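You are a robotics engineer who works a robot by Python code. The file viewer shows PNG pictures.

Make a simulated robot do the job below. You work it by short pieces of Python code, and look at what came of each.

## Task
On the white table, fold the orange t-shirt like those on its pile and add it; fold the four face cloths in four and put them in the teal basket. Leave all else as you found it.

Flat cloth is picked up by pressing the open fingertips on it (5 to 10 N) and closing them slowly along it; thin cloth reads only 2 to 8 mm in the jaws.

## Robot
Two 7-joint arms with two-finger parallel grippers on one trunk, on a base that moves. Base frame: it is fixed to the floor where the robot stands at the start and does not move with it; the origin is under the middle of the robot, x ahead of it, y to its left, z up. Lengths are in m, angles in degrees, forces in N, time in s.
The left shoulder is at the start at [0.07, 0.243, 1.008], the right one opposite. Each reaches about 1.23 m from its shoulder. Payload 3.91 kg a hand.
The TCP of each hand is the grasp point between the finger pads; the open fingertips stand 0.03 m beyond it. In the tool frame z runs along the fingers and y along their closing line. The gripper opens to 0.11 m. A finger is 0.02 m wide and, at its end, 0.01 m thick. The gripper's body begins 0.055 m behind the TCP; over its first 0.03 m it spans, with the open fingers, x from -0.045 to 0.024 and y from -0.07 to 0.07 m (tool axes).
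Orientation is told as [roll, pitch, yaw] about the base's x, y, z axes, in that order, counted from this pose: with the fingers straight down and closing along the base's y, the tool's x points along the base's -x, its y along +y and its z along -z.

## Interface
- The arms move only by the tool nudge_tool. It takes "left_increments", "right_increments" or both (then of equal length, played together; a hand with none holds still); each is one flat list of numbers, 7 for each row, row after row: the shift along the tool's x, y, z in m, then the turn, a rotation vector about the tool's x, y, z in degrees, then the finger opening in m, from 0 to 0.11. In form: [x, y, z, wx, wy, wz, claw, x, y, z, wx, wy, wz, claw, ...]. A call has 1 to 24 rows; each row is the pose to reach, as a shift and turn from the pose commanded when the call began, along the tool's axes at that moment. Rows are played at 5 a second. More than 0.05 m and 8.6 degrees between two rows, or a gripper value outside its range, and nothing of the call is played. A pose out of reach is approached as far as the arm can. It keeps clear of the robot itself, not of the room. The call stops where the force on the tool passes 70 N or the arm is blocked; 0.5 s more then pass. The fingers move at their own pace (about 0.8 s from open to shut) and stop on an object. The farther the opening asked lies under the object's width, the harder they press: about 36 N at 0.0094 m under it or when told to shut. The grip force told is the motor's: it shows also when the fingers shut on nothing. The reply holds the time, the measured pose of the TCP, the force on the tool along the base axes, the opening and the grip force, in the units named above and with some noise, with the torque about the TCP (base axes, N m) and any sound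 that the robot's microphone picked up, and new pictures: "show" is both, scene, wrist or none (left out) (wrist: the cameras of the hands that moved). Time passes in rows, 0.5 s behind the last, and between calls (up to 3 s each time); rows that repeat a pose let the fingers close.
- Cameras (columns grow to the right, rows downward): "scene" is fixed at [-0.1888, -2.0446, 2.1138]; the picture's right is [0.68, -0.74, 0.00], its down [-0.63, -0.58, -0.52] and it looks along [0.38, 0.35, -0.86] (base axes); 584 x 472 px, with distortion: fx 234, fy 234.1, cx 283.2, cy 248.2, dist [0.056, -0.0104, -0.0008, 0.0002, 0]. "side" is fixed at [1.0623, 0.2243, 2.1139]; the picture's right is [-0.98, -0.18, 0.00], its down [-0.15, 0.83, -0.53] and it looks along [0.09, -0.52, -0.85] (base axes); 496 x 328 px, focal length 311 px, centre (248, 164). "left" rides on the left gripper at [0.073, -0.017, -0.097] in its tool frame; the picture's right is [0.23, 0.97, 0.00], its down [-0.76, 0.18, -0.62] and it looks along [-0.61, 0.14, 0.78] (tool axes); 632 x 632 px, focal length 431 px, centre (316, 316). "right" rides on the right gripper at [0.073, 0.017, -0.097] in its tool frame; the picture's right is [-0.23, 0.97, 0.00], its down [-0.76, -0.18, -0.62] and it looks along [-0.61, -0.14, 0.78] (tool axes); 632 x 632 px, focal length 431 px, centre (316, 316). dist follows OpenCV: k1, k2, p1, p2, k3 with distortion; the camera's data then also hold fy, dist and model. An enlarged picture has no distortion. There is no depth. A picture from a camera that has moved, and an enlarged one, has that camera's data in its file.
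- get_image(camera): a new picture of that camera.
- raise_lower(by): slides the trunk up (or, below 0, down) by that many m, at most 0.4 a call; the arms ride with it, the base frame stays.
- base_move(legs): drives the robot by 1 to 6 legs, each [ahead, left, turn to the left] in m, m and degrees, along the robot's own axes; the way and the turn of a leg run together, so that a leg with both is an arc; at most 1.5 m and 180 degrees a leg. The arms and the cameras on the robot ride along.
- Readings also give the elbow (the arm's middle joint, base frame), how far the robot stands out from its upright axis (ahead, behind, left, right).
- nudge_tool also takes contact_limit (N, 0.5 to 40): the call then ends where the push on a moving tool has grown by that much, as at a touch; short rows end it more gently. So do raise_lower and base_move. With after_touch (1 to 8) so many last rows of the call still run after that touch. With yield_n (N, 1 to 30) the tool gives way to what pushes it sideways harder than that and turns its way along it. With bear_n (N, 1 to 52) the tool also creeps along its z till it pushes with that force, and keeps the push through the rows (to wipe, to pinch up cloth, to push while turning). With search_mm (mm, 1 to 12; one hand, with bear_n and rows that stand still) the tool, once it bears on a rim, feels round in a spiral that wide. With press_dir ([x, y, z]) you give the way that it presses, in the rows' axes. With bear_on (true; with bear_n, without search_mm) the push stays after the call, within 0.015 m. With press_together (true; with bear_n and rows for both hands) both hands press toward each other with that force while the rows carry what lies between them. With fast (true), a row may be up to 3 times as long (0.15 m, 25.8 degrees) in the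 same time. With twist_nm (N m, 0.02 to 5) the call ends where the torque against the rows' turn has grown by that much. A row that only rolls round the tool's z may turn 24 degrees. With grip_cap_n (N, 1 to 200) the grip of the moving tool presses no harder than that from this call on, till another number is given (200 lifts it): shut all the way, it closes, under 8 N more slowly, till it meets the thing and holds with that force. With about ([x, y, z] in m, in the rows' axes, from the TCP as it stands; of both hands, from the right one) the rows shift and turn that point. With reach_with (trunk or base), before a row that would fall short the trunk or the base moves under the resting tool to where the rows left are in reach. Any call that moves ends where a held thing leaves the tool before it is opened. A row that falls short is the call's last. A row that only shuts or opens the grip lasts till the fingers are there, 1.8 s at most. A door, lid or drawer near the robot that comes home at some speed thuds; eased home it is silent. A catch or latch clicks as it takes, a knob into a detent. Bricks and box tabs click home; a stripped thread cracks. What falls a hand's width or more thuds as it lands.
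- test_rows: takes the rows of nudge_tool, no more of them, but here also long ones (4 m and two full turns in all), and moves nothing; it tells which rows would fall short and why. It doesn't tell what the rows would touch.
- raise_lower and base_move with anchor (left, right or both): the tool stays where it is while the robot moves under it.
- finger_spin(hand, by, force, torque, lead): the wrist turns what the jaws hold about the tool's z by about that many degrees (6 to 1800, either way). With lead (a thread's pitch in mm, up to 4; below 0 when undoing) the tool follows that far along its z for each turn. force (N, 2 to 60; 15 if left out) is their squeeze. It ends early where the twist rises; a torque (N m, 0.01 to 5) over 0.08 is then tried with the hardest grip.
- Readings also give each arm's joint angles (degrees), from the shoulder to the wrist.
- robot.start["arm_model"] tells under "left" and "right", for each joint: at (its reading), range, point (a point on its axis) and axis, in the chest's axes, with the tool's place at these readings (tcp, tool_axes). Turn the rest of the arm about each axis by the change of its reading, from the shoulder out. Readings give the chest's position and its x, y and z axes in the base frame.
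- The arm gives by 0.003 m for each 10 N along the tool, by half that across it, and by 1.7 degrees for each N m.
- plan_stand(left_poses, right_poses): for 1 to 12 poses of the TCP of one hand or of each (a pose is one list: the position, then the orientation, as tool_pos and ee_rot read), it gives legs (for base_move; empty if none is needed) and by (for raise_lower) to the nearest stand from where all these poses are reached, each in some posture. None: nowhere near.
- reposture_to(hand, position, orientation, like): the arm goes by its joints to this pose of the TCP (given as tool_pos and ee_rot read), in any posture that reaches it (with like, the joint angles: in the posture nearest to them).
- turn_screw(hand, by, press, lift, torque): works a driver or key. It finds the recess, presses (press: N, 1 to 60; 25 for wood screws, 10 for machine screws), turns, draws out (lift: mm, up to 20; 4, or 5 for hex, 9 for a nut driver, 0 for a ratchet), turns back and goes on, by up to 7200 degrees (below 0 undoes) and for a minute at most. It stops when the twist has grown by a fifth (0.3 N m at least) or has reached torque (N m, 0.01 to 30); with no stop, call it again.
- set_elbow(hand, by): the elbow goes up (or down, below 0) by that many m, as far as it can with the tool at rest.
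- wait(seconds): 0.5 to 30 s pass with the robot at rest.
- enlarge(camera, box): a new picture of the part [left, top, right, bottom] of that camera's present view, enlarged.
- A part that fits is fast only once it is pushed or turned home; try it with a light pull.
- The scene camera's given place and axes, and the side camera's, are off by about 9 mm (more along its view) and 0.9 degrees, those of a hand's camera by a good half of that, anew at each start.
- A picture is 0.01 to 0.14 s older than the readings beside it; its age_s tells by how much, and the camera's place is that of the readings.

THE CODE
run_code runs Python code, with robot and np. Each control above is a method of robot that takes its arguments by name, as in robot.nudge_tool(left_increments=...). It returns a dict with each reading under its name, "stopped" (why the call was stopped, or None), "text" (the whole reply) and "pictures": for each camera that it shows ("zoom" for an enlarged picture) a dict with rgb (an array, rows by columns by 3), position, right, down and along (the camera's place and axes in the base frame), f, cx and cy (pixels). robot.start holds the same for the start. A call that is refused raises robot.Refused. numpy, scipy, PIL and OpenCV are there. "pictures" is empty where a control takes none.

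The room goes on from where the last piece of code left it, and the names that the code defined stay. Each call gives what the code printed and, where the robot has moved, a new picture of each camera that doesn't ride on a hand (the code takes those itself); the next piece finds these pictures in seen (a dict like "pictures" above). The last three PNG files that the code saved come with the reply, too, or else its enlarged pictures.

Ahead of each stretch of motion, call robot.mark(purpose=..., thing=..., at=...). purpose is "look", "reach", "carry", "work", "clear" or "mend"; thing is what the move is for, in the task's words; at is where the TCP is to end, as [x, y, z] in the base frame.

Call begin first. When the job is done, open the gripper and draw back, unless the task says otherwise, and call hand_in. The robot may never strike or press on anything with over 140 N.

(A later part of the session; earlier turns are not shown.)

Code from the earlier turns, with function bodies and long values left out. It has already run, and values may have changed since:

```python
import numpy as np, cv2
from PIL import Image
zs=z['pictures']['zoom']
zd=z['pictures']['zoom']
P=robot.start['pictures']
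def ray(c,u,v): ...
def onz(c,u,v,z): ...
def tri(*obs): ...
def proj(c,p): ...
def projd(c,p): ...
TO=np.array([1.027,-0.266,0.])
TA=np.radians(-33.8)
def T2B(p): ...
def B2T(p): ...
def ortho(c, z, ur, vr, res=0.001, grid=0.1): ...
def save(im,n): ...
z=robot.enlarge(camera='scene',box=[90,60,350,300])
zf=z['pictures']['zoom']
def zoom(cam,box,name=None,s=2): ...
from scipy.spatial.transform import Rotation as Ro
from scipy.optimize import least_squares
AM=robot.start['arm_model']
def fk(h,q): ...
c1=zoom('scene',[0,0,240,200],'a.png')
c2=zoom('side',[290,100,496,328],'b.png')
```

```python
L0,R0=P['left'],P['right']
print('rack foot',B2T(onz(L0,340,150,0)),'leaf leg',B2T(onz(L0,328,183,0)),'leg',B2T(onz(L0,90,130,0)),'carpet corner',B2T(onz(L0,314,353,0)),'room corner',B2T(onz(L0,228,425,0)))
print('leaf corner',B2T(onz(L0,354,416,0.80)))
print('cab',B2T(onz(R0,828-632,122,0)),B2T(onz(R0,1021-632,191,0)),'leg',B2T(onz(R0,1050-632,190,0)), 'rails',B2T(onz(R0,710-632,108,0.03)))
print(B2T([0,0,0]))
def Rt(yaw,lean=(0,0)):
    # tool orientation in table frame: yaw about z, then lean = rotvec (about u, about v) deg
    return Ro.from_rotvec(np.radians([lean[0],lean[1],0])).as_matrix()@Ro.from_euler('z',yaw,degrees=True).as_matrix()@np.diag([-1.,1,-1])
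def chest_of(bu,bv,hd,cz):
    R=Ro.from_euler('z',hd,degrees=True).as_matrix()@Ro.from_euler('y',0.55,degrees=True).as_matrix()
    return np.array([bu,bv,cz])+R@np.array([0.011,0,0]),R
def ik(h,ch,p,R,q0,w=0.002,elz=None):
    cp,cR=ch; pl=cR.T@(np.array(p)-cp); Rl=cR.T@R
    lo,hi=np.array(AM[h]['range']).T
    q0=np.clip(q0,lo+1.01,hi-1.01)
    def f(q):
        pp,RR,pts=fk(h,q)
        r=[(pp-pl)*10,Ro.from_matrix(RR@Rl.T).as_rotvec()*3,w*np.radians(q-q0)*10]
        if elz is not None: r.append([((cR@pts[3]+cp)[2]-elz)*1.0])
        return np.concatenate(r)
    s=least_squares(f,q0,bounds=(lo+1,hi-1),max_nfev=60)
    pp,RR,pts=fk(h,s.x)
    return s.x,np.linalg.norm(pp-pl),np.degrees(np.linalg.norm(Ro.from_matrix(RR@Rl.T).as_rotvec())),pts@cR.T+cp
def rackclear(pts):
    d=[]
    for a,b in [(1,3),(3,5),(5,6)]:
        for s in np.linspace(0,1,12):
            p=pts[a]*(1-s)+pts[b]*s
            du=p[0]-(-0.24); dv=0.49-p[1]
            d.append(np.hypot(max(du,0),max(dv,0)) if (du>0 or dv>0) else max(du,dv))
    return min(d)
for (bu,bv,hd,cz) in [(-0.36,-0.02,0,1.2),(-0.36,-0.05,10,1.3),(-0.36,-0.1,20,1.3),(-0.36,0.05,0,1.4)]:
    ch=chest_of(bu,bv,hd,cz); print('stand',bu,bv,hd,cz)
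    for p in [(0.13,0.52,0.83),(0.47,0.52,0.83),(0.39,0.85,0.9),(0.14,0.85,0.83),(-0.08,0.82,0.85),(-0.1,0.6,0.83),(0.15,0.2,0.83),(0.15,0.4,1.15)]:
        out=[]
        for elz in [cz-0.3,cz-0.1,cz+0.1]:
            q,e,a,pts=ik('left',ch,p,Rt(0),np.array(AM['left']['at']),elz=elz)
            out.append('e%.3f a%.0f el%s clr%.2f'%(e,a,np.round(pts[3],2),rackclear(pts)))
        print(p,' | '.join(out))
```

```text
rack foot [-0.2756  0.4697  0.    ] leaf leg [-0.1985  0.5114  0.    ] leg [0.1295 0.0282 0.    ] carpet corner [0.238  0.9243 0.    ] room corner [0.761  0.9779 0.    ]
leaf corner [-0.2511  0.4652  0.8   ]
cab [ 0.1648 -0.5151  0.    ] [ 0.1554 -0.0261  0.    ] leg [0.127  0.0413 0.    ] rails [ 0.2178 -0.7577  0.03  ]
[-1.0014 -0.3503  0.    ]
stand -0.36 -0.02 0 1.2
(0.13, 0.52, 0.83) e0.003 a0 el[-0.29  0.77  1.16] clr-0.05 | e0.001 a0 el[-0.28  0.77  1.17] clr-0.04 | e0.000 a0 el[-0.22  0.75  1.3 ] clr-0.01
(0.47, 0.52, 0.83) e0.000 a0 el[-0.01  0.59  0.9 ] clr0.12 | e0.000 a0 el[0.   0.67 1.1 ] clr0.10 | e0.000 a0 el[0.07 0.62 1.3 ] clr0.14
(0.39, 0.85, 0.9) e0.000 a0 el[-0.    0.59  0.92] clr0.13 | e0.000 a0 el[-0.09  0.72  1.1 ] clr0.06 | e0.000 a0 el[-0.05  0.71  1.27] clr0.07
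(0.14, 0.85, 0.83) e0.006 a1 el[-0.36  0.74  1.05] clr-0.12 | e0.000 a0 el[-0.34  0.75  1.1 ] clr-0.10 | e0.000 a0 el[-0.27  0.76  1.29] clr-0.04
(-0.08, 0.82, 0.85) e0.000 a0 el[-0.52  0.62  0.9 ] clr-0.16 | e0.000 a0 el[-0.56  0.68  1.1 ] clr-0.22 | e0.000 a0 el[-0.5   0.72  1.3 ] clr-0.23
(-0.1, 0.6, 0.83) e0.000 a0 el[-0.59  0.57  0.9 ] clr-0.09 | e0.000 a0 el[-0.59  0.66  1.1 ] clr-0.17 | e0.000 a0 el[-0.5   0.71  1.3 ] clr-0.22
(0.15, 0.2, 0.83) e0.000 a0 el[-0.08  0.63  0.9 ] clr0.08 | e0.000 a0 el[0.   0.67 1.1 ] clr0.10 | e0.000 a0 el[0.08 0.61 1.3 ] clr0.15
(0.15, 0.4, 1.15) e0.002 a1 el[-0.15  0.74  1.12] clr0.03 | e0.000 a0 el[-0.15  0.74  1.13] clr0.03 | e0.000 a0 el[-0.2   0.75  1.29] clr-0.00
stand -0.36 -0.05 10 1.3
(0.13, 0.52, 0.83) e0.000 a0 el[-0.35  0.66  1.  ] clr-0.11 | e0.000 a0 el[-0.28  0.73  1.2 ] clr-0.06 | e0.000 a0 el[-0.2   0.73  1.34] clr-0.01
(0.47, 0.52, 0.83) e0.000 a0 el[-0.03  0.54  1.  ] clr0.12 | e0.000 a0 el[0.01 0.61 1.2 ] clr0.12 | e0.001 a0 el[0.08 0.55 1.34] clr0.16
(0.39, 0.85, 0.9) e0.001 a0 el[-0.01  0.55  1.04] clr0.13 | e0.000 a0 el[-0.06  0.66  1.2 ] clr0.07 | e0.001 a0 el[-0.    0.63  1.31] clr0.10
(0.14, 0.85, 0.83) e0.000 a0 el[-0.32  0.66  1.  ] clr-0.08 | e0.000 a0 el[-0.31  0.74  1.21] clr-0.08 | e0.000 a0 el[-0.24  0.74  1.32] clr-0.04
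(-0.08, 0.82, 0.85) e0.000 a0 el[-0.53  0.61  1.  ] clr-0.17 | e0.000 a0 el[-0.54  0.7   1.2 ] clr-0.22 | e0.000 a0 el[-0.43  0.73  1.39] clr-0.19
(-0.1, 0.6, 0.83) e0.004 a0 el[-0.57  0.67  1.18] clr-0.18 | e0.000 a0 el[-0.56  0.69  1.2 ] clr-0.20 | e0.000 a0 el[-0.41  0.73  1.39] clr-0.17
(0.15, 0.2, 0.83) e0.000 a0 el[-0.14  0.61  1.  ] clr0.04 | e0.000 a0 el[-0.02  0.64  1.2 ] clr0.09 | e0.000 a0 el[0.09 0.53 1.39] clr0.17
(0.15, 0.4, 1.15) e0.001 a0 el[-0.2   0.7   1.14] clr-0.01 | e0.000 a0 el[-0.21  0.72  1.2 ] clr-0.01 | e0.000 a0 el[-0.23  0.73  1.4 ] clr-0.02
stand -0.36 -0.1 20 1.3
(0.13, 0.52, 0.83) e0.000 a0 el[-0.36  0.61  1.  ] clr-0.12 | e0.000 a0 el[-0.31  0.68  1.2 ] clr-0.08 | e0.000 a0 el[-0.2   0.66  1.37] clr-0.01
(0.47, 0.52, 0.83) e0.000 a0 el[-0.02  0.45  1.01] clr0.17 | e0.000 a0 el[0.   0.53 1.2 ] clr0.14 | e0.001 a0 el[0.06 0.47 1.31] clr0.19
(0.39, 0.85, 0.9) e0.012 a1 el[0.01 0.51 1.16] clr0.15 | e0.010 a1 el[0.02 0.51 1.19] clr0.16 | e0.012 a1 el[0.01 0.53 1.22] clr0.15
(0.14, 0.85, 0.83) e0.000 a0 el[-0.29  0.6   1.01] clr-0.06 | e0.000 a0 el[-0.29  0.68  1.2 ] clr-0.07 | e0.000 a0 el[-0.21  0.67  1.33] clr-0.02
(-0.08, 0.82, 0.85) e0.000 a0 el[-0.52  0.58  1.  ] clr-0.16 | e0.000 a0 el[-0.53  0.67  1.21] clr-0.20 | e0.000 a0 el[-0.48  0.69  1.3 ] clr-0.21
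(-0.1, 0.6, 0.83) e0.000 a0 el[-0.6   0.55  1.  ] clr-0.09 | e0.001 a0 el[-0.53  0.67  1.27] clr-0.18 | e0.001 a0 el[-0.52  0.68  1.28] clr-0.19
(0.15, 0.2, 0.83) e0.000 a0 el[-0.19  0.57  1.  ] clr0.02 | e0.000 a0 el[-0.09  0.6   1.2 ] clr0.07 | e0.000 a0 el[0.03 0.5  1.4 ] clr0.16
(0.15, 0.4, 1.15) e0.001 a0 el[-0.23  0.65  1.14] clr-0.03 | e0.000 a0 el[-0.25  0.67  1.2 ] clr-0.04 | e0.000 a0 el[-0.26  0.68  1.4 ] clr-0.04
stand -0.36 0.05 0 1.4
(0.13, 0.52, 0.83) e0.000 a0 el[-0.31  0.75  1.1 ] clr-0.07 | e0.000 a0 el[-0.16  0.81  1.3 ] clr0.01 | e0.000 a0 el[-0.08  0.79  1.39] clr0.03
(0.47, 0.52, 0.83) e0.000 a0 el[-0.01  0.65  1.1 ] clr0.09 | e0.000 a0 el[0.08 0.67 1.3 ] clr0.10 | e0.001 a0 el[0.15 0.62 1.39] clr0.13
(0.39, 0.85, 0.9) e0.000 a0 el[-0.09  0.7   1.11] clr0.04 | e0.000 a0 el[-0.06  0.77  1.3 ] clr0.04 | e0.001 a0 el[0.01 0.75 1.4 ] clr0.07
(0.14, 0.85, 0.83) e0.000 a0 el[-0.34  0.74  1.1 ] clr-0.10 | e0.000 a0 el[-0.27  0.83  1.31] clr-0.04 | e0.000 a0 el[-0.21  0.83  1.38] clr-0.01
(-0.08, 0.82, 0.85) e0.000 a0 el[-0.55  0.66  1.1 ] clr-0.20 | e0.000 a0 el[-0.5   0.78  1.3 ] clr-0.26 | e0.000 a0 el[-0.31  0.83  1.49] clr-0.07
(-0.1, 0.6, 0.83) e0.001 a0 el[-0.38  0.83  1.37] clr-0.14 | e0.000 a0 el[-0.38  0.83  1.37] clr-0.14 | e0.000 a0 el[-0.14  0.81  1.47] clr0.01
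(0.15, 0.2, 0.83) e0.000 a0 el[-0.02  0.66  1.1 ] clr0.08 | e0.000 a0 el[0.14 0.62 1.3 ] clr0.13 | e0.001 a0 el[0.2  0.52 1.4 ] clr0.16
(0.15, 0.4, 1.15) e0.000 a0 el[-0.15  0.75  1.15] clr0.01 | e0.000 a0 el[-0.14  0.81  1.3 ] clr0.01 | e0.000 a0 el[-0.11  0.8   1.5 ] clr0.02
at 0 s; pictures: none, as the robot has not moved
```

```python
def axes0(h):
    m=AM[h]; R=np.eye(3); out=[]
    for i in range(7):
        a=np.array(m['axis'][i]); a=a/np.linalg.norm(a); out.append(R@a)
        R=R@Ro.from_rotvec(a*np.radians(0-m['at'][i])).as_matrix()
    return np.array(out)
AX={h:axes0(h) for h in ['left','right']}; print(AX)
Z0={h:fk(h,np.zeros(7)) for h in ['left','right']}
def aik(h,ch,p,R,sw):
    """analytic approx IK; sw = array of swivel deg (0 elbow down, 90 out, 180 up). returns q(n,7), margin(n), pts(n,3,3)"""
    cp,cR=ch; pl=cR.T@(np.array(p)-cp); Rl=cR.T@R
    sg=1 if h=='left' else -1
    S=np.array([0.0604,0.2444 if sg>0 else -0.2406,0.001]); W=pl-Rl[:,2]*0.19
    d=W-S; D=np.linalg.norm(d); n=d/D
    a=np.array([0.037,0,-0.5407]); b=np.array([-0.037,0,-0.4992]); la,lb=np.linalg.norm(a),np.linalg.norm(b)
    c=(D*D-la*la-lb*lb)/(2*la*lb)
    if c>0.985: return None
    q4=np.arccos(c)+np.arctan2(0.037,0.5407)+np.arctan2(0.037,0.4992)
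    R4=Ro.from_rotvec([0,-q4,0]).as_matrix(); w0=a+R4@b; n0=w0/np.linalg.norm(w0)
    e0=a-n0*(a@n0); e0/=np.linalg.norm(e0); B0=np.stack([n0,e0,np.cross(n0,e0)],1)
    dn=np.array([0,0,-1.])+n*n[2]; dn/=np.linalg.norm(dn); ou=np.cross(n,dn)*sg
    s=np.radians(np.atleast_1d(sw)); e=np.cos(s)[:,None]*dn+np.sin(s)[:,None]*ou
    B=np.stack([np.tile(n,(len(s),1)),e,np.cross(n,e)],2); Rs=B@B0.T
    ea=Ro.from_matrix(Rs).as_euler('YXZ',degrees=True); A=AX[h]
    alt=np.stack([ea[:,0]+180,180-ea[:,1],ea[:,2]+180],1); alt=(alt+180)%360-180
    sgn=np.sign([A[0][1],A[1][0],A[2][2]]); lo,hi=np.array(AM[h]['range']).T
    q1=ea*sgn; q2=alt*sgn
    m1=np.minimum(q1-lo[:3],hi[:3]-q1).min(1); m2=np.minimum(q2-lo[:3],hi[:3]-q2).min(1)
    qs=np.where((m1>=m2)[:,None],q1,q2)
    Rw=np.transpose(Rs@R4,(0,2,1))@Rl@np.diag([-1.,1,-1])
    eb=Ro.from_matrix(Rw).as_euler('ZYZ',degrees=True); altb=np.stack([eb[:,0]+180,-eb[:,1],eb[:,2]+180],1); altb=(altb+180)%360-180
    sgw=np.sign([A[4][2],A[5][1],A[6][2]]); w1=eb*sgw; w2=altb*sgw
    qw=np.where((w1[:,1]<0)[:,None],w1,w2)
    q=np.hstack([qs,np.full((len(s),1),np.degrees(q4)),qw])
    mg=np.minimum(q-lo,hi-q).min(1)
    E=S+Rs@a
    pts=np.stack([np.tile(S,(len(s),1)),E,np.tile(W,(len(s),1))],1)@cR.T+cp
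    return q,mg,pts
def rc(pts):
    s=np.linspace(0,1,10)[None,:,None]
    p=np.concatenate([pts[:,0:1]*(1-s)+pts[:,1:2]*s,pts[:,1:2]*(1-s)+pts[:,2:3]*s],1)
    du=p[...,0]+0.25; dv=0.47-p[...,1]
    d=np.where((du>0)|(dv>0),np.hypot(np.maximum(du,0),np.maximum(dv,0)),np.maximum(du,dv))
    return d.min(1)
ch0=(np.array(robot.start['chest position']),np.array(robot.start['chest axes']).T)
for h in ['left','right']:
    q,mg,pts=aik(h,ch0,robot.start[h+'_tool_pos'],np.diag([-1.,1,-1]),np.array([0,20,40,60,80,90,100]))
    print(np.round(q,0),mg,pts[:,1]); print(fk(h,q[2])[0])
```

```text
{'left': array([[ 0.    , -1.    ,  0.0019],
       [ 1.    , -0.    ,  0.0097],
       [-0.0097,  0.002 ,  1.    ],
       [ 0.0001, -1.    ,  0.0019],
       [-0.0097,  0.0019,  1.    ],
       [ 0.0002, -1.    ,  0.0018],
       [-0.0097,  0.0017,  1.    ]]), 'right': array([[ 0.    , -1.    ,  0.0019],
       [-1.    ,  0.    , -0.0096],
       [ 0.0096, -0.0018, -1.    ],
       [-0.    , -1.    ,  0.0018],
       [ 0.0096, -0.0017, -1.    ],
       [-0.0001, -1.    ,  0.0016],
       [ 0.0096, -0.0016, -1.    ]])}
[[  58.   -6.   -3.   93.    0. -151.    7.]
 [  61.    8.  -18.   93.   37. -146.   34.]
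 [  67.   21.  -34.   93.   62. -135.   50.]
 [  78.   31.  -53.   93.   79. -120.   56.]
 [  93.   37.  -76.   93.   93. -105.   57.]
 [ 102.   38.  -88.   93.   99.  -98.   56.]
 [ 110.   38. -101.   93.  106.  -91.   54.]] [-36.2102 -31.2775 -19.7141  -5.4877   9.529   17.024   24.3821] [[0.5444 0.189  0.7514]
 [0.5535 0.3092 0.7723]
 [0.5525 0.4159 0.8321]
 [0.5415 0.4962 0.9238]
 [0.522  0.5404 1.0361]
 [0.5097 0.5471 1.0959]
 [0.4962 0.5432 1.1557]]
[ 0.8063  0.1597 -0.0114]
[[  53.   15.   11.   99.    0. -153.  -18.]
 [  52.   30.   -2.   99.   39. -147.   11.]
 [  55.   44.  -18.   99.   63. -135.   27.]
 [  66.   57.  -40.   99.   80. -120.   33.]
 [  91.   65.  -76.   99.   93. -104.   35.]
 [ 108.   65.  -99.   99.   99.  -97.   34.]
 [ 124.   63. -120.   99.  105.  -89.   32.]] [-37.722  -32.3279 -19.9968  -5.061   10.6288  18.4667  26.181 ] [[ 0.5037 -0.389   0.717 ]
 [ 0.4593 -0.5078  0.7391]
 [ 0.4124 -0.6094  0.8024]
 [ 0.3686 -0.6818  0.8994]
 [ 0.3332 -0.7162  1.0182]
 [ 0.3201 -0.7176  1.0815]
 [ 0.3106 -0.7084  1.1447]]
[ 0.7431 -0.4706 -0.0378]
at 0 s; pictures: none, as the robot has not moved
```

```python
SW=np.arange(0,150,6.)
def evalp(h,ch,p,R):
    r=aik(h,ch,p,R,SW)
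    if r is None: return None
    q,mg,pts=r; ok=(mg>6)&(pts[:,1,2]>0.98)
    if not ok.any(): return None
    c=rc(pts); 
    return c[ok].max(),SW[ok][np.argmax(c[ok])],c[ok].min(),q[0,3]
Lp=[(0.135,0.51,.83),(0.465,0.51,.83),(0.22,0.51,.83),(0.22,0.07,.83),(0.22,0.07,1.1),(0.22,0.3,1.05),(0.1,0.45,0.95)]
Rp=[(0.04,0.17,.83),(0.56,0.17,.83),(0.38,0.51,.83),(0.38,0.07,.83),(0.38,0.07,1.1)]
res=[]
for bu in [-0.5,-0.42,-0.34,-0.26,-0.18]:
  for bv in [-0.42,-0.34,-0.26,-0.18,-0.1,-0.02,0.06]:
    if np.hypot(bu,min(bv,0))<0.28: continue
    for hd in [0,15,30,45,60]:
      for cz in [1.25,1.35,1.45]:
        ch=chest_of(bu,bv,hd,cz); ok=True; cl=[];cm=[];q4=[]
        for p in Rp:
            r=evalp('right',ch,p,Rt(hd))
            if r is None: ok=False;break
            q4.append(r[3])
        if not ok: continue
        for p in Lp:
            r=evalp('left',ch,p,Rt(hd))
            if r is None: ok=False;break
            cl.append(r[0]);cm.append(r[2]);q4.append(r[3])
        if ok: res.append((min(cl),min(cm),bu,bv,hd,cz,min(q4),max(q4)))
res.sort(reverse=True)
for r in res[:25]: print(np.round(r,2))
print()
res.sort(key=lambda r:-r[1])
for r in res[:12]: print(np.round(r,2))
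```

```text
[  0.07  -0.03  -0.18  -0.26  45.     1.35  37.82 126.36]
[  0.04   0.    -0.18  -0.26  60.     1.25  22.33 130.71]
[  0.02  -0.03  -0.18  -0.26  45.     1.25  48.2  126.61]
[  0.02  -0.08  -0.34  -0.02  15.     1.25  49.26 131.35]
[  0.01  -0.03  -0.26  -0.26  45.     1.25  22.53 117.85]
[  0.01  -0.1   -0.34  -0.02  15.     1.35  39.2  127.39]
[  0.    -0.11  -0.26  -0.18  45.     1.35  30.85 123.02]
[  0.    -0.11  -0.34   0.06  15.     1.45  46.03 124.53]
[ -0.01  -0.06  -0.34   0.06  15.     1.25  65.07 134.97]
[ -0.01  -0.07  -0.34   0.06  15.     1.35  57.67 130.85]
[ -0.01  -0.12  -0.34  -0.02  30.     1.45  38.21 118.48]
[ -0.01  -0.11  -0.34   0.06  30.     1.45  45.6  124.42]
[ -0.02  -0.13  -0.26  -0.18  30.     1.25  39.66 125.68]
[ -0.02  -0.1   -0.34  -0.02  30.     1.35  51.66 127.33]
[ -0.03  -0.1   -0.34   0.06  30.     1.35  57.33 133.79]
[ -0.03  -0.09  -0.34  -0.02  30.     1.25  59.69 134.37]
[ -0.03  -0.12  -0.34  -0.1   30.     1.35  38.83 119.79]
[ -0.03  -0.11  -0.42   0.06  15.     1.45  21.05 115.88]
[ -0.03  -0.12  -0.34  -0.02  45.     1.35  25.18 133.5 ]
[ -0.04  -0.12  -0.34  -0.1   45.     1.25  25.39 133.52]
[ -0.04  -0.11  -0.34  -0.1   30.     1.25  48.97 126.32]
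[ -0.04  -0.1   -0.42   0.06  15.     1.35  41.58 122.33]
[ -0.04  -0.12  -0.42   0.06  30.     1.35  31.12 128.99]
[ -0.05  -0.11  -0.26  -0.18  45.     1.25  43.14 127.32]
[ -0.05  -0.12  -0.42  -0.1   30.     1.25  18.38 121.85]

[  0.04   0.    -0.18  -0.26  60.     1.25  22.33 130.71]
[  0.07  -0.03  -0.18  -0.26  45.     1.35  37.82 126.36]
[  0.01  -0.03  -0.26  -0.26  45.     1.25  22.53 117.85]
[  0.02  -0.03  -0.18  -0.26  45.     1.25  48.2  126.61]
[ -0.01  -0.06  -0.34   0.06  15.     1.25  65.07 134.97]
[ -0.01  -0.07  -0.34   0.06  15.     1.35  57.67 130.85]
[  0.02  -0.08  -0.34  -0.02  15.     1.25  49.26 131.35]
[ -0.03  -0.09  -0.34  -0.02  30.     1.25  59.69 134.37]
[ -0.05  -0.09  -0.42   0.06  15.     1.25  51.16 129.01]
[  0.01  -0.1   -0.34  -0.02  15.     1.35  39.2  127.39]
[ -0.03  -0.1   -0.34   0.06  30.     1.35  57.33 133.79]
[ -0.04  -0.1   -0.42   0.06  15.     1.35  41.58 122.33]
at 0 s; pictures: none, as the robot has not moved
```

```python
def onv(c,u,v,vv):
    o,d=ray(c,u,v); oT=B2T(o); dT=B2T(o+d)-oT; return oT+dT*(vv-oT[1])/dT[1]
for nm,(a,b) in {'top shelf R':(872,232),'top shelf L':(100,305),'top beam low':(872,258),'mid shelf R':(950,540),'mid low':(955,562),'post top':(812,2),'post foot':(1028,772)}.items():
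    print(nm,onv(c1,a/2,b/2,0.505))
def Rh(hd,pitch=0,roll=0,yaw=0):
    # heading hd; pitch>0: fingers point forward; 
    return Ro.from_euler('z',hd,degrees=True).as_matrix()@Ro.from_euler('y',-pitch,degrees=True).as_matrix()@Ro.from_euler('x',roll,degrees=True).as_matrix()@Rt(yaw)
Lp=[(0.135,0.50,.83),(0.465,0.50,.83),(0.22,0.50,.83),(0.22,0.07,.83),(0.22,0.07,1.05),(0.22,0.3,1.0),(0.18,0.48,0.92)]
res=[]
for bu in [-0.36,-0.3,-0.24,-0.18,-0.13]:
  for bv in [-0.40,-0.34,-0.28,-0.22,-0.16,-0.1,-0.02,0.06,0.14]:
    if np.hypot(bu,min(bv,0))<0.27: continue
    for hd in [-15,0,15,30,40,50,60,70]:
      for cz in [1.05,1.2,1.3,1.4,1.48]:
        ch=chest_of(bu,bv,hd,cz); ok=True; cl=[];cm=[];q4=[]
        for p in Rp:
            r=evalp('right',ch,p,Rh(hd,15))
            if r is None: ok=False;break
            q4.append(r[3])
        if not ok: continue
        for p in Lp:
            r=evalp('left',ch,p,Rh(hd,15))
            if r is None: ok=False;break
            cl.append(r[0]);cm.append(r[2]);q4.append(r[3])
        if ok: res.append((min(cl),min(cm),bu,bv,hd,cz,min(q4),max(q4)))
res.sort(reverse=True)
for r in res[:30]: print(np.round(r,2))
print()
res.sort(key=lambda r:-r[1])
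for r in res[:12]: print(np.round(r,2))
```

```text
top shelf R [-0.2681  0.505   1.2045]
top shelf L [-1.5186  0.505   1.2098]
top beam low [-0.2812  0.505   1.1665]
mid shelf R [-0.2929  0.505   0.6473]
mid low [-0.2964  0.505   0.5978]
post top [-0.2574  0.505   1.5026]
post foot [-0.2722  0.505   0.0168]
[  0.23   0.01  -0.18  -0.28  50.     1.48  22.92 125.2 ]
[  0.23   0.    -0.13  -0.28  50.     1.48  39.86 128.48]
[  0.18   0.06  -0.18  -0.34  50.     1.4   22.15 123.34]
[  0.17  -0.04  -0.18  -0.22  50.     1.48  39.25 130.78]
[  0.17   0.06  -0.13  -0.34  50.     1.4   31.23 129.14]
[  0.17  -0.06  -0.18  -0.22  40.     1.48  37.75 127.61]
[  0.16  -0.06  -0.24  -0.22  40.     1.48  27.18 120.81]
[  0.15   0.11  -0.13  -0.4   60.     1.05  38.64 125.43]
[  0.15   0.09  -0.13  -0.34  70.     1.05  34.93 137.01]
[  0.15   0.03  -0.13  -0.28  60.     1.4   38.43 136.76]
[  0.14   0.12  -0.13  -0.4   60.     1.2   30.71 124.77]
[  0.14  -0.    -0.13  -0.28  50.     1.4   51.7  131.6 ]
[  0.14   0.09  -0.13  -0.4   50.     1.05  39.38 129.59]
[  0.14   0.07  -0.13  -0.34  60.     1.3   37.87 132.28]
[  0.13  -0.08  -0.3   -0.16  40.     1.48  25.37 120.31]
[  0.13  -0.    -0.18  -0.28  50.     1.4   40.9  128.21]
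[  0.13  -0.07  -0.24  -0.16  50.     1.48  29.35 130.69]
[  0.13  -0.02  -0.18  -0.28  40.     1.4   28.86 130.87]
[  0.13  -0.08  -0.24  -0.16  40.     1.48  47.04 125.95]
[  0.12   0.05  -0.13  -0.34  50.     1.3   45.42 132.07]
[  0.12  -0.09  -0.24  -0.16  30.     1.48  31.25 125.99]
[  0.12  -0.02  -0.13  -0.28  40.     1.4   36.23 136.58]
[  0.12   0.1   -0.13  -0.4   50.     1.2   31.67 129.62]
[  0.12   0.09  -0.18  -0.4   50.     1.05  33.26 123.76]
[  0.11   0.05  -0.18  -0.34  50.     1.3   40.35 126.1 ]
[  0.11   0.07  -0.13  -0.34  60.     1.05  52.15 132.14]
[  0.11   0.09  -0.18  -0.4   50.     1.2   22.85 123.79]
[  0.11   0.07  -0.18  -0.34  60.     1.05  38.66 128.81]
[  0.1   -0.05  -0.18  -0.22  50.     1.4   51.23 133.99]
[  0.1    0.07  -0.13  -0.34  60.     1.2   46.78 131.44]

[  0.14   0.12  -0.13  -0.4   60.     1.2   30.71 124.77]
[  0.15   0.11  -0.13  -0.4   60.     1.05  38.64 125.43]
[  0.12   0.1   -0.13  -0.4   50.     1.2   31.67 129.62]
[  0.15   0.09  -0.13  -0.34  70.     1.05  34.93 137.01]
[  0.14   0.09  -0.13  -0.4   50.     1.05  39.38 129.59]
[  0.11   0.09  -0.18  -0.4   50.     1.2   22.85 123.79]
[  0.12   0.09  -0.18  -0.4   50.     1.05  33.26 123.76]
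[  0.14   0.07  -0.13  -0.34  60.     1.3   37.87 132.28]
[  0.11   0.07  -0.13  -0.34  60.     1.05  52.15 132.14]
[  0.1    0.07  -0.13  -0.34  60.     1.2   46.78 131.44]
[  0.1    0.07  -0.18  -0.34  60.     1.2   30.73 128.13]
[  0.11   0.07  -0.18  -0.34  60.     1.05  38.66 128.81]
at 0 s; pictures: none, as the robot has not moved
```

```python
SW=np.arange(0,120,3.)
def show(h,ch,p,R,mgmin=10):
    r=aik(h,ch,p,R,SW)
    if r is None: print(h,p,'out of reach'); return
    q,mg,pts=r; ok=(mg>mgmin)&(pts[:,1,2]>0.98)
    if not ok.any(): print(h,p,'limits',mg.max(),np.round(q[np.argmax(mg)])); return
    c=rc(pts); i=np.argmax(ok); j=min(i+7,len(SW)-1)
    print(h,p,'sw',SW[i],np.round(q[i]),'el',np.round(pts[i,1],2),'clr %.2f'%c[i],'| +20: %.2f worst %.2f'%(c[j],c[ok].min()))
    return q[i]
for st in [(-0.18,-0.29,50,1.407),(-0.17,-0.32,50,1.407),(-0.17,-0.30,50,1.47)]:
    ch=chest_of(*st); print(st)
    for p,R in [((0.2,0.36,1.08),Rh(80,20)),((0.2,0.5,0.83),Rh(90,15)),((0.2,0.5,0.83),Rh(90,25)),((0.2,0.5,1.23),Rh(90,15)),((0.2,0.5,1.23),Rh(90,35)),((0.12,0.48,1.2),Rh(90,35)),((0.42,0.48,0.84),Rh(90,20,30)),((0.42,0.48,0.84),Rh(90,20,-30)),((0.14,0.48,0.83),Rh(90,20)),((0.24,0.07,0.83),Rh(90,10))]:
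        show('left',ch,p,R)
    for p,R in [((0.2,0.0,1.08),Rh(80,0)),((0.2,0.085,0.83),Rh(90,0)),((0.2,0.085,1.23),Rh(90,0)),((0.12,0.07,1.2),Rh(90,0)),((0.42,0.07,0.84),Rh(90,0,30)),((0.42,0.07,0.84),Rh(90,0,-30)),((0.4,0.48,0.83),Rh(90,20)),((0.05,0.15,0.83),Rh(90,0))]:
        show('right',ch,p,R)
```

```text
(-0.18, -0.29, 50, 1.407)
left (0.2, 0.36, 1.08) sw 66.0 [  57.   36.  -65.  111.   45. -104.   92.] el [-0.29  0.4   1.16] clr 0.07 | +20: 0.02 worst 0.01
left (0.2, 0.5, 0.83) sw 39.0 [ 32.  21. -37.  81.  20. -91.  69.] el [-0.26  0.26  0.99] clr 0.19 | +20: 0.12 worst 0.04
left (0.2, 0.5, 0.83) sw 42.0 [ 32.  22. -41.  83.  12. -88.  73.] el [-0.27  0.26  0.99] clr 0.19 | +20: 0.12 worst 0.04
left (0.2, 0.5, 1.23) sw 72.0 [  74.   39.  -67.   97.   63. -105.   90.] el [-0.29  0.45  1.3 ] clr 0.02 | +20: 0.01 worst 0.01
left (0.2, 0.5, 1.23) sw 78.0 [  77.   40.  -75.  104.   46. -104.   95.] el [-0.29  0.46  1.32] clr 0.01 | +20: 0.01 worst 0.01
left (0.12, 0.48, 1.2) sw 78.0 [  72.   48.  -73.  114.   45. -104.   96.] el [-0.37  0.45  1.29] clr 0.02 | +20: 0.01 worst 0.01
left (0.42, 0.48, 0.84) out of reach
left (0.42, 0.48, 0.84) sw 21.0 [ 36.   4. -28.  65.  16. -60.  59.] el [-0.12  0.19  0.98] clr 0.31 | +20: 0.23 worst 0.14
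left (0.14, 0.48, 0.83) sw 45.0 [ 28.  28. -39.  91.  18. -91.  74.] el [-0.34  0.26  0.98] clr 0.17 | +20: 0.11 worst 0.02
left (0.24, 0.07, 0.83) sw 51.0 [  37.   17.  -76.  105.   31. -101.  117.] el [-0.21  0.25  0.99] clr 0.22 | +20: 0.17 worst 0.17
right (0.2, 0.0, 1.08) limits 5.546148659459561 [  49.   43.  -66.  138.   65. -107.   56.]
right (0.2, 0.085, 0.83) sw 51.0 [ 27.  31. -62. 114.  38. -97.  25.] el [ 0.39 -0.38  0.99] clr 0.59 | +20: 0.59 worst 0.59
right (0.2, 0.085, 1.23) sw 75.0 [  75.   37.  -72.  131.   86. -105.   52.] el [ 0.56 -0.24  1.3 ] clr 0.59 | +20: 0.59 worst 0.59
right (0.12, 0.07, 1.2) limits 8.709733150545645 [  74.   30.  -76.  135.   83. -104.   63.]
right (0.42, 0.07, 0.84) sw 48.0 [  23.   33.  -33.   93.   69. -100.   -7.] el [ 0.4  -0.42  0.99] clr 0.86 | +20: 0.86 worst 0.86
right (0.42, 0.07, 0.84) sw 51.0 [  22.   34.  -48.  108.    9. -100.    6.] el [ 0.39 -0.43  0.99] clr 0.70 | +20: 0.70 worst 0.70
right (0.4, 0.48, 0.83) sw 0.0 [ 40. -11. -13.  53.   8. -75. -24.] el [ 0.2  -0.04  1.02] clr 0.62 | +20: 0.64 worst 0.62
right (0.05, 0.15, 0.83) sw 51.0 [ 36.  19. -78. 109.  39. -97.  41.] el [ 0.36 -0.24  0.99] clr 0.44 | +20: 0.44 worst 0.44
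(-0.17, -0.32, 50, 1.407)
left (0.2, 0.36, 1.08) sw 63.0 [  53.   36.  -60.  110.   43. -105.   87.] el [-0.29  0.37  1.15] clr 0.10 | +20: 0.05 worst 0.04
left (0.2, 0.5, 0.83) sw 36.0 [ 32.  20. -32.  78.  18. -91.  64.] el [-0.25  0.22  0.98] clr 0.22 | +20: 0.15 worst 0.06
left (0.2, 0.5, 0.83) sw 39.0 [ 31.  21. -36.  81.  10. -87.  69.] el [-0.26  0.22  0.98] clr 0.22 | +20: 0.15 worst 0.07
left (0.2, 0.5, 1.23) sw 72.0 [  74.   40.  -66.   95.   63. -104.   87.] el [-0.29  0.42  1.3 ] clr 0.05 | +20: 0.04 worst 0.03
left (0.2, 0.5, 1.23) sw 75.0 [  74.   41.  -70.  102.   44. -103.   90.] el [-0.29  0.42  1.3 ] clr 0.05 | +20: 0.04 worst 0.04
left (0.12, 0.48, 1.2) sw 75.0 [  68.   48.  -67.  112.   42. -104.   91.] el [-0.37  0.41  1.27] clr 0.06 | +20: 0.04 worst 0.04
left (0.42, 0.48, 0.84) out of reach
left (0.42, 0.48, 0.84) sw 12.0 [ 35.   0. -19.  63.  13. -60.  51.] el [-0.09  0.14  0.98] clr 0.36 | +20: 0.28 worst 0.17
left (0.14, 0.48, 0.83) sw 45.0 [ 28.  28. -37.  88.  19. -89.  71.] el [-0.33  0.24  0.99] clr 0.19 | +20: 0.13 worst 0.05
left (0.24, 0.07, 0.83) sw 51.0 [  36.   20.  -74.  105.   31. -100.  114.] el [-0.22  0.23  0.99] clr 0.24 | +20: 0.18 worst 0.17
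right (0.2, 0.0, 1.08) limits 8.448309078688396 [  52.   40.  -69.  136.   65. -107.   57.]
right (0.2, 0.085, 0.83) sw 51.0 [ 30.  29. -64. 111.  39. -97.  26.] el [ 0.4  -0.37  0.99] clr 0.59 | +20: 0.59 worst 0.59
right (0.2, 0.085, 1.23) sw 75.0 [  76.   33.  -73.  128.   86. -105.   52.] el [ 0.56 -0.24  1.3 ] clr 0.59 | +20: 0.59 worst 0.59
right (0.12, 0.07, 1.2) sw 75.0 [  74.   27.  -77.  132.   83. -104.   62.] el [ 0.53 -0.19  1.28] clr 0.54 | +20: 0.54 worst 0.54
right (0.42, 0.07, 0.84) sw 45.0 [  24.   30.  -33.   91.   67. -101.   -7.] el [ 0.4  -0.42  0.98] clr 0.86 | +20: 0.86 worst 0.86
right (0.42, 0.07, 0.84) sw 51.0 [  25.   32.  -51.  106.    9. -100.    7.] el [ 0.4  -0.42  0.99] clr 0.70 | +20: 0.70 worst 0.70
right (0.4, 0.48, 0.83) sw 0.0 [ 43. -12. -13.  46.   8. -72. -23.] el [ 0.21 -0.05  1.04] clr 0.62 | +20: 0.64 worst 0.62
right (0.05, 0.15, 0.83) sw 51.0 [ 38.  16. -78. 105.  40. -97.  41.] el [ 0.36 -0.24  0.99] clr 0.44 | +20: 0.44 worst 0.44
(-0.17, -0.3, 50, 1.47)
left (0.2, 0.36, 1.08) sw 57.0 [  45.   33.  -55.  109.   35. -104.   84.] el [-0.3   0.35  1.15] clr 0.12 | +20: 0.05 worst 0.02
left (0.2, 0.5, 0.83) sw 0.0 [ 23.  -1.  -3.  75. -10. -86.  43.] el [-0.14  0.09  0.99] clr 0.34 | +20: 0.27 worst 0.07
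left (0.2, 0.5, 0.83) sw 12.0 [ 22.   5. -14.  77. -10. -81.  53.] el [-0.2   0.11  0.98] clr 0.32 | +20: 0.24 worst 0.07
left (0.2, 0.5, 1.23) sw 69.0 [  67.   39.  -63.   97.   58. -103.   88.] el [-0.29  0.43  1.31] clr 0.04 | +20: 0.02 worst 0.02
left (0.2, 0.5, 1.23) sw 69.0 [  64.   39.  -64.  103.   36. -105.   89.] el [-0.29  0.42  1.29] clr 0.05 | +20: 0.02 worst 0.02
left (0.12, 0.48, 1.2) sw 69.0 [  57.   46.  -60.  112.   34. -105.   90.] el [-0.37  0.41  1.26] clr 0.06 | +20: 0.02 worst 0.02
left (0.42, 0.48, 0.84) out of reach
left (0.42, 0.48, 0.84) sw 0.0 [ 32.  -6.  -9.  58.   6. -55.  44.] el [-0.06  0.11  1.03] clr 0.40 | +20: 0.33 worst 0.18
left (0.14, 0.48, 0.83) sw 24.0 [ 19.  15. -21.  85.   3. -87.  58.] el [-0.28  0.14  0.98] clr 0.26 | +20: 0.19 worst 0.04
left (0.24, 0.07, 0.83) sw 36.0 [  24.   15.  -64.  100.   17. -100.  104.] el [-0.25  0.15  0.99] clr 0.32 | +20: 0.22 worst 0.18
right (0.2, 0.0, 1.08) limits 9.093209683405007 [  42.   41.  -67.  135.   56. -105.   52.]
right (0.2, 0.085, 0.83) sw 36.0 [ 15.  23. -51. 107.  26. -98.  13.] el [ 0.3  -0.4   0.98] clr 0.59 | +20: 0.59 worst 0.59
right (0.2, 0.085, 1.23) sw 72.0 [  68.   35.  -72.  130.   78. -105.   51.] el [ 0.55 -0.25  1.3 ] clr 0.59 | +20: 0.59 worst 0.59
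right (0.12, 0.07, 1.2) sw 72.0 [  67.   29.  -78.  133.   75. -104.   61.] el [ 0.53 -0.2   1.28] clr 0.54 | +20: 0.54 worst 0.54
right (0.42, 0.07, 0.84) sw 33.0 [  17.   22.  -22.   87.   55. -105.  -16.] el [ 0.32 -0.39  1.  ] clr 0.86 | +20: 0.86 worst 0.86
right (0.42, 0.07, 0.84) sw 36.0 [ 12.  24. -37. 102.  -4. -95.  -4.] el [ 0.3  -0.43  0.98] clr 0.70 | +20: 0.70 worst 0.70
right (0.4, 0.48, 0.83) sw 0.0 [ 41. -12. -13.  42.   8. -66. -25.] el [ 0.21 -0.04  1.09] clr 0.62 | +20: 0.64 worst 0.62
right (0.05, 0.15, 0.83) sw 36.0 [ 24.  14. -67. 102.  27. -98.  29.] el [ 0.28 -0.29  0.99] clr 0.44 | +20: 0.44 worst 0.44
at 0 s; pictures: none, as the robot has not moved
```

```python
for a,b in [(476,235),(822,520),(862,512)]: print('rail side',B2T(onz(c2,a/2,b/2,0.03)))
print('cab foot side',B2T(onz(c2,440/2,303/2,0)),'cab top',B2T(onz(c2,497/2,127/2,0.74)),B2T(onz(c2,318/2,312/2,0.74)))
for a,b in [(403,755),(790,683),(380,775)]: print('rail scene',B2T(onz(zf,a/2,b/2,0.03)))
print('cab foot scene',B2T(onz(zf,754/2,618/2,0)))
print('cab top',B2T(tri((zf,727/2,392/2),(c2,497/2,127/2))[0]))
save(np.hstack([ortho(P['side'],0,(-1.4,0.4),(-1.0,0.2),0.002,0.1),ortho(zf,0,(-1.4,0.4),(-1.0,0.2),0.002,0.1)]),'a.png')
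for st in [(-0.165,-0.34,55,1.407),(-0.165,-0.34,55,1.33)]:
    ch=chest_of(*st); print(st)
    for p,R in [((0.2,0.36,1.08),Rh(80,20)),((0.2,0.5,0.83),Rh(90,15)),((0.2,0.5,1.23),Rh(90,15)),((0.2,0.5,1.23),Rh(90,35,-20)),((0.12,0.48,1.2),Rh(90,35)),((0.42,0.48,0.84),Rh(90,20,-30)),((0.14,0.48,0.83),Rh(90,20)),((0.24,0.07,0.83),Rh(90,10))]:
        show('left',ch,p,R)
    for p,R in [((0.2,0.05,1.05),Rh(80,0)),((0.2,0.085,0.83),Rh(90,0)),((0.2,0.085,1.23),Rh(90,0)),((0.12,0.07,1.2),Rh(90,0)),((0.42,0.07,0.84),Rh(90,0,-30)),((0.4,0.48,0.83),Rh(90,20)),((0.05,0.15,0.83),Rh(90,0))]:
        show('right',ch,p,R)
```

```text
rail side [ 0.1746 -0.7623  0.03  ]
rail side [-0.8196 -0.717   0.03  ]
rail side [-0.8761 -0.7951  0.03  ]
cab foot side [ 0.1259 -0.5555  0.    ] cab top [ 0.145  -0.5706  0.74  ] [ 0.1325 -0.0581  0.74  ]
rail scene [-0.786  -0.7183  0.03  ]
rail scene [ 0.214  -0.7314  0.03  ]
rail scene [-0.8425 -0.7643  0.03  ]
cab foot scene [ 0.1663 -0.4706  0.    ]
cab top [ 0.1412 -0.5244  0.8053]
(-0.165, -0.34, 55, 1.407)
left (0.2, 0.36, 1.08) sw 60.0 [  54.   30.  -59.  105.   41. -104.   82.] el [-0.3   0.33  1.13] clr 0.14 | +20: 0.09 worst 0.07
left (0.2, 0.5, 0.83) sw 30.0 [ 35.  13. -31.  72.  14. -89.  59.] el [-0.22  0.18  0.99] clr 0.26 | +20: 0.19 worst 0.10
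left (0.2, 0.5, 1.23) sw 69.0 [  74.   33.  -65.   90.   60. -104.   83.] el [-0.28  0.39  1.29] clr 0.08 | +20: 0.06 worst 0.06
left (0.2, 0.5, 1.23) sw 0.0 [  39.   -3.   -4.  103.   -5. -102.   31.] el [-0.09  0.14  1.01] clr 0.34 | +20: 0.24 worst 0.07
left (0.12, 0.48, 1.2) sw 69.0 [  65.   41.  -62.  107.   38. -105.   85.] el [-0.37  0.37  1.24] clr 0.10 | +20: 0.07 worst 0.07
left (0.42, 0.48, 0.84) sw 0.0 [ 37.  -9. -11.  56.   7. -58.  42.] el [-0.05  0.09  1.  ] clr 0.41 | +20: 0.35 worst 0.20
left (0.14, 0.48, 0.83) sw 42.0 [ 32.  23. -39.  83.  18. -88.  67.] el [-0.31  0.2   0.99] clr 0.22 | +20: 0.16 worst 0.08
left (0.24, 0.07, 0.83) sw 48.0 [  36.   16.  -73.  103.   29. -101.  108.] el [-0.24  0.18  0.98] clr 0.29 | +20: 0.21 worst 0.19
right (0.2, 0.05, 1.05) sw 66.0 [  51.   39.  -69.  129.   63. -104.   56.] el [ 0.53 -0.31  1.13] clr 0.62 | +20: 0.62 worst 0.62
right (0.2, 0.085, 0.83) sw 51.0 [ 28.  31. -60. 111.  39. -97.  28.] el [ 0.41 -0.37  0.99] clr 0.59 | +20: 0.59 worst 0.59
right (0.2, 0.085, 1.23) sw 75.0 [  75.   37.  -72.  128.   86. -105.   54.] el [ 0.57 -0.23  1.3 ] clr 0.59 | +20: 0.59 worst 0.59
right (0.12, 0.07, 1.2) sw 75.0 [  74.   31.  -76.  132.   83. -104.   64.] el [ 0.54 -0.18  1.28] clr 0.54 | +20: 0.54 worst 0.54
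right (0.42, 0.07, 0.84) sw 51.0 [  22.   34.  -47.  107.    9. -101.    9.] el [ 0.42 -0.42  0.99] clr 0.70 | +20: 0.70 worst 0.70
right (0.4, 0.48, 0.83) sw 0.0 [ 43.  -9. -10.  48.   7. -72. -23.] el [ 0.22 -0.05  1.04] clr 0.63 | +20: 0.64 worst 0.63
right (0.05, 0.15, 0.83) sw 51.0 [ 37.  18. -75. 106.  40. -97.  42.] el [ 0.37 -0.24  0.99] clr 0.44 | +20: 0.44 worst 0.44
(-0.165, -0.34, 55, 1.33)
left (0.2, 0.36, 1.08) sw 69.0 [  66.   33.  -67.  107.   52. -104.   88.] el [-0.29  0.37  1.15] clr 0.10 | +20: 0.07 worst 0.07
left (0.2, 0.5, 0.83) sw 51.0 [ 45.  24. -50.  79.  32. -91.  71.] el [-0.27  0.27  0.99] clr 0.18 | +20: 0.12 worst 0.08
left (0.2, 0.5, 1.23) sw 75.0 [  84.   34.  -71.   89.   68. -104.   84.] el [-0.28  0.4   1.29] clr 0.07 | +20: 0.07 worst 0.07
left (0.2, 0.5, 1.23) sw 33.0 [  52.   20.  -27.  102.   22. -104.   58.] el [-0.22  0.3   1.04] clr 0.17 | +20: 0.10 worst 0.07
left (0.12, 0.48, 1.2) sw 78.0 [  80.   43.  -73.  107.   49. -103.   89.] el [-0.37  0.39  1.26] clr 0.08 | +20: 0.08 worst 0.07
left (0.42, 0.48, 0.84) sw 42.0 [ 48.  10. -48.  63.  31. -59.  67.] el [-0.14  0.23  0.99] clr 0.26 | +20: 0.20 worst 0.17
left (0.14, 0.48, 0.83) sw 57.0 [ 42.  31. -53.  89.  31. -90.  77.] el [-0.34  0.28  0.99] clr 0.16 | +20: 0.11 worst 0.07
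left (0.24, 0.07, 0.83) sw 60.0 [  48.   18.  -81.  108.   41. -102.  118.] el [-0.21  0.26  0.98] clr 0.22 | +20: 0.17 worst 0.17
right (0.2, 0.05, 1.05) sw 72.0 [  63.   40.  -72.  132.   74. -103.   61.] el [ 0.56 -0.28  1.14] clr 0.62 | +20: 0.62 worst 0.62
right (0.2, 0.085, 0.83) sw 63.0 [ 42.  35. -71. 117.  50. -96.  38.] el [ 0.48 -0.33  0.99] clr 0.59 | +20: 0.59 worst 0.59
right (0.2, 0.085, 1.23) sw 78.0 [  84.   37.  -71.  127.   95. -105.   55.] el [ 0.58 -0.22  1.29] clr 0.59 | +20: 0.59 worst 0.59
right (0.12, 0.07, 1.2) sw 78.0 [  82.   30.  -74.  132.   92. -104.   66.] el [ 0.55 -0.16  1.27] clr 0.54 | +20: 0.54 worst 0.54
right (0.42, 0.07, 0.84) sw 66.0 [  38.   43.  -62.  113.   24. -104.   20.] el [ 0.51 -0.4   1.01] clr 0.70 | +20: 0.70 worst 0.70
right (0.4, 0.48, 0.83) sw 27.0 [ 48.   2. -34.  56.  28. -77.  -9.] el [ 0.31 -0.08  0.98] clr 0.65 | +20: 0.65 worst 0.65
right (0.05, 0.15, 0.83) sw 63.0 [ 50.  20. -83. 111.  52. -96.  52.] el [ 0.43 -0.18  0.99] clr 0.44 | +20: 0.44 worst 0.44
at 0 s; pictures: a.png
```

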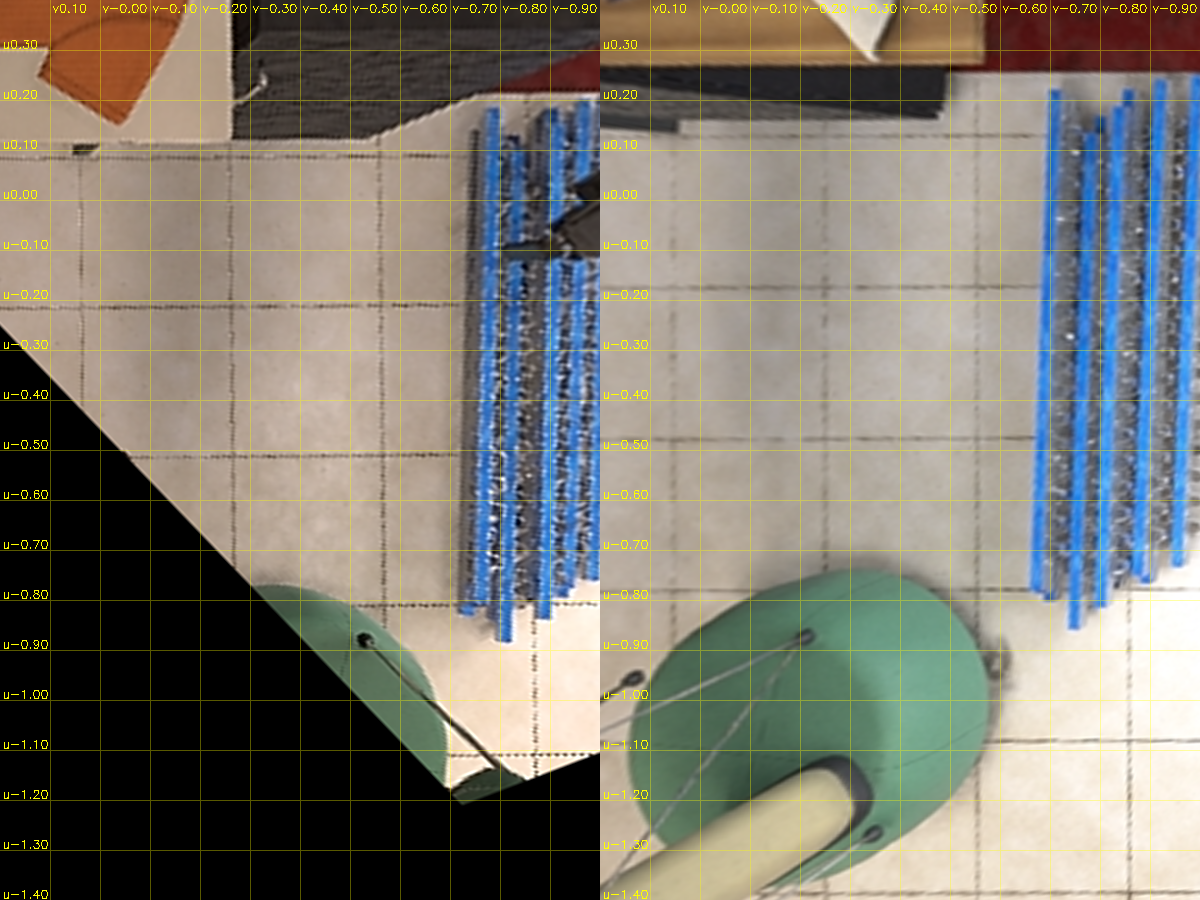

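```python
RTB=Ro.from_euler('z',TA).as_matrix(); D0=np.diag([-1.,1,-1])
S=dict(robot.start); CMD={}; PIC={}; LOG=[]
def upd(r):
    global S
    for k,v in r.items():
        if k!='pictures': S[k]=v
    for k,v in r.get('pictures',{}).items(): PIC[k]=v
    LOG.append({k:v for k,v in r.items() if k!='pictures'})
    return r
def pose(h,s=None):
    s=s or S
    return B2T(s[h+'_tool_pos']), RTB.T@Ro.from_euler('xyz',s[h+'_ee_rot'],degrees=True).as_matrix()@D0
def eerot(RT): return list(map(float,Ro.from_matrix(RTB@RT@D0).as_euler('xyz',degrees=True)))
def chest(s=None):
    s=s or S
    return B2T(s['chest position']),RTB.T@np.array(s['chest axes']).T
def stand():
    x,y,hd=S['robot x, y, heading']; p=B2T([x,y,0]); return np.array([p[0],p[1],hd-np.degrees(TA)])
def armpts(h):
    cp,cR=chest(); return fk(h,S[h+'_joint angles'])[2]@cR.T+cp
def rep(hs=('left','right')):
    for h in hs:
        p,R=pose(h); pts=armpts(h)
        print(h,'p',np.round(p,4),'z',np.round(R[:,2],2),'y',np.round(R[:,1],2),'open',S[h+'_opening'],'grip',S[h+'_finger_force'],'F',np.round(RTB.T@np.array(S[h+'_wrist_force']),1),'q',np.round(S[h+'_joint angles']),'el',np.round(pts[3],2),('clr %.2f'%rc(pts[[1,3,5]][None])[0]) if h=='left' else '')
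    print('t',S['t'],'stopped',S['stopped'],'stand',np.round(stand(),3),'chest z',S['chest position'][2], [l for l in S['text'].split('\n') if 'sound' in l.lower() or 'short' in l.lower()])
def mark(purpose,thing,pT): robot.mark(purpose=purpose,thing=thing,at=[float(x) for x in T2B(pT)])
def leg(a,b):
    d=np.array(b[:2])-np.array(a[:2]); dt=np.radians(b[2]-a[2]); m=np.radians(a[2])+dt/2
    k=np.sinc(dt/2/np.pi); return [float((d[0]*np.cos(m)+d[1]*np.sin(m))/k),float((-d[0]*np.sin(m)+d[1]*np.cos(m))/k),float(b[2]-a[2])]
def restand(p,R,a,b):
    # pose (p,R) wanted at stand a -> same robot-relative pose at stand b
    Rz=Ro.from_euler('z',b[2]-a[2],degrees=True).as_matrix()
    return Rz@(np.array(p)-[a[0],a[1],0])+[b[0],b[1],0],Rz@R
ST1=(-0.175,-0.33,55)
ready={'left':((0.2,0.37,1.07),Rh(80,25,-15)),'right':((0.2,0.03,1.05),Rh(80,5))}
ch=chest_of(*ST1,1.407); like={h:show(h,ch,*ready[h],mgmin=15) for h in ready}
mark('reach','orange t-shirt',ready['left'][0])
upd(robot.raise_lower(by=0.4)); rep()
```

```text
left (0.2, 0.37, 1.07) sw 33.0 [ 33.  19. -33. 109.  21. -99.  61.] el [-0.29  0.21  0.99] clr 0.25 | +20: 0.17 worst 0.06
right (0.2, 0.03, 1.05) limits 9.83860810957404 [  44.   42.  -63.  134.   56. -104.   53.]
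left p [-0.4108  0.234   1.3801] z [-0.  0. -1.] y [-0.56  0.83  0.  ] open 0.11 grip 0.2 F [ 0.   0.1 -0.1] q [102.  39. -88.  96. 100. -98.  57.] el [-0.89  0.39  1.5 ] clr 0.08
right p [-0.1134 -0.3246  1.3529] z [-0.  0. -1.] y [-0.56  0.83  0.  ] open 0.11 grip 0.0 F [ 0.2  0.1 -0.3] q [106.  66. -95. 101.  98. -98.  35.] el [-0.34 -0.78  1.47] 
t 5.5 stopped None stand [-1.002 -0.351 34.   ] chest z 1.4062 []
at 6 s; pictures: scene, side
```

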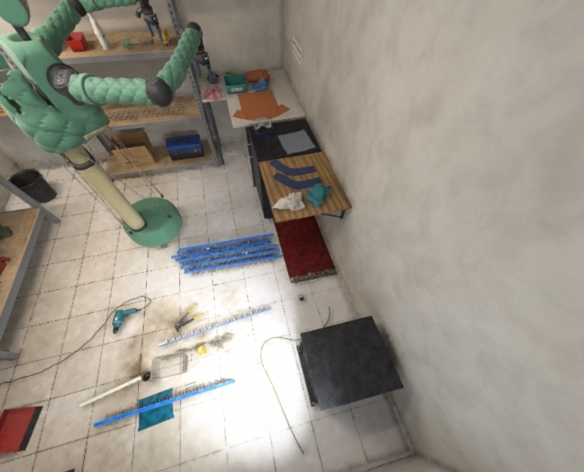

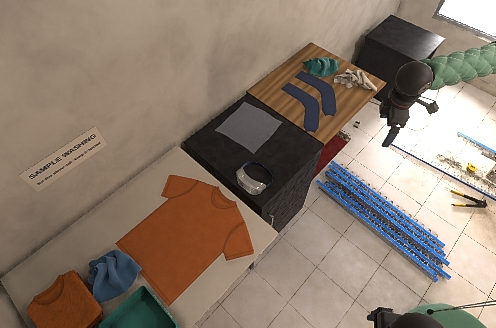

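```python
ready['right']=((0.21,0.06,1.03),Rh(80,5))
like['right']=show('right',ch,*ready['right'],mgmin=12)
def jpath(h,q1,chs=None):
    cp,cR=chs or chest(); q0=np.array(S[h+'_joint angles']); out=[]
    for s in np.linspace(0,1,9):
        p,R,pts=fk(h,q0*(1-s)+np.array(q1)*s); pts=pts@cR.T+cp
        out.append(np.r_[cR@p+cp,pts[3],rc(pts[[1,3,5]][None])[0]])
    return np.array(out)
print(jpath('left',like['left']).round(2)); print(jpath('right',like['right']).round(2))
ok=jpath('left',like['left'])[:,-1].min()>0.07
def repost(h,p,R,lk): 
    r=upd(robot.reposture_to(hand=h,position=[float(x) for x in T2B(p)],orientation=eerot(R),like=[float(x) for x in lk])); CMD.pop(h,None); return r
if ok:
    for h in ['left','right']:
        p,R=restand(*ready[h],ST1,stand()); mark('reach','orange t-shirt',p)
        repost(h,p,R,like[h])
    rep()
```

```text
right (0.21, 0.06, 1.03) sw 63.0 [  44.   40.  -64.  130.   55. -102.   51.] el [ 0.51 -0.34  1.11] clr 0.63 | +20: 0.63 worst 0.63
[[-0.42  0.23  1.39 -0.89  0.39  1.5   0.08]
 [-0.39  0.2   1.34 -0.86  0.39  1.44  0.08]
 [-0.37  0.18  1.3  -0.84  0.38  1.38  0.09]
 [-0.36  0.16  1.26 -0.83  0.36  1.31  0.11]
 [-0.35  0.14  1.22 -0.82  0.34  1.24  0.13]
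 [-0.35  0.13  1.19 -0.83  0.31  1.17  0.16]
 [-0.35  0.14  1.16 -0.84  0.28  1.1   0.19]
 [-0.36  0.15  1.12 -0.87  0.24  1.04  0.23]
 [-0.39  0.17  1.08 -0.9   0.19  0.99  0.28]]
[[-0.12 -0.33  1.36 -0.34 -0.78  1.47  0.81]
 [-0.15 -0.29  1.31 -0.32 -0.74  1.45  0.75]
 [-0.19 -0.25  1.25 -0.3  -0.71  1.41  0.7 ]
 [-0.23 -0.21  1.2  -0.29 -0.69  1.37  0.66]
 [-0.28 -0.19  1.15 -0.29 -0.66  1.32  0.63]
 [-0.33 -0.16  1.11 -0.3  -0.64  1.27  0.61]
 [-0.38 -0.15  1.08 -0.31 -0.63  1.22  0.61]
 [-0.44 -0.13  1.05 -0.33 -0.61  1.16  0.6 ]
 [-0.49 -0.12  1.03 -0.36 -0.61  1.11  0.61]]
left p [-0.4018  0.169   1.0702] z [ 0.43  0.21 -0.88] y [-0.77  0.59 -0.23] open 0.11 grip 0.2 F [-0.2  0.7  0. ] q [ 42.  30. -47. 111.  32. -94.  74.] el [-0.93  0.28  1.06] clr 0.19
right p [-0.5028 -0.1246  1.0303] z [ 0.04  0.07 -1.  ] y [-0.86  0.52  0.  ] open 0.11 grip 0.1 F [-0.1  0.2  0. ] q [  43.   40.  -63.  131.   55. -103.   52.] el [-0.37 -0.6   1.1 ] 
t 16.1 stopped None stand [-1.002 -0.351 34.   ] chest z 1.408 []
at 16 s; pictures: scene, side
```

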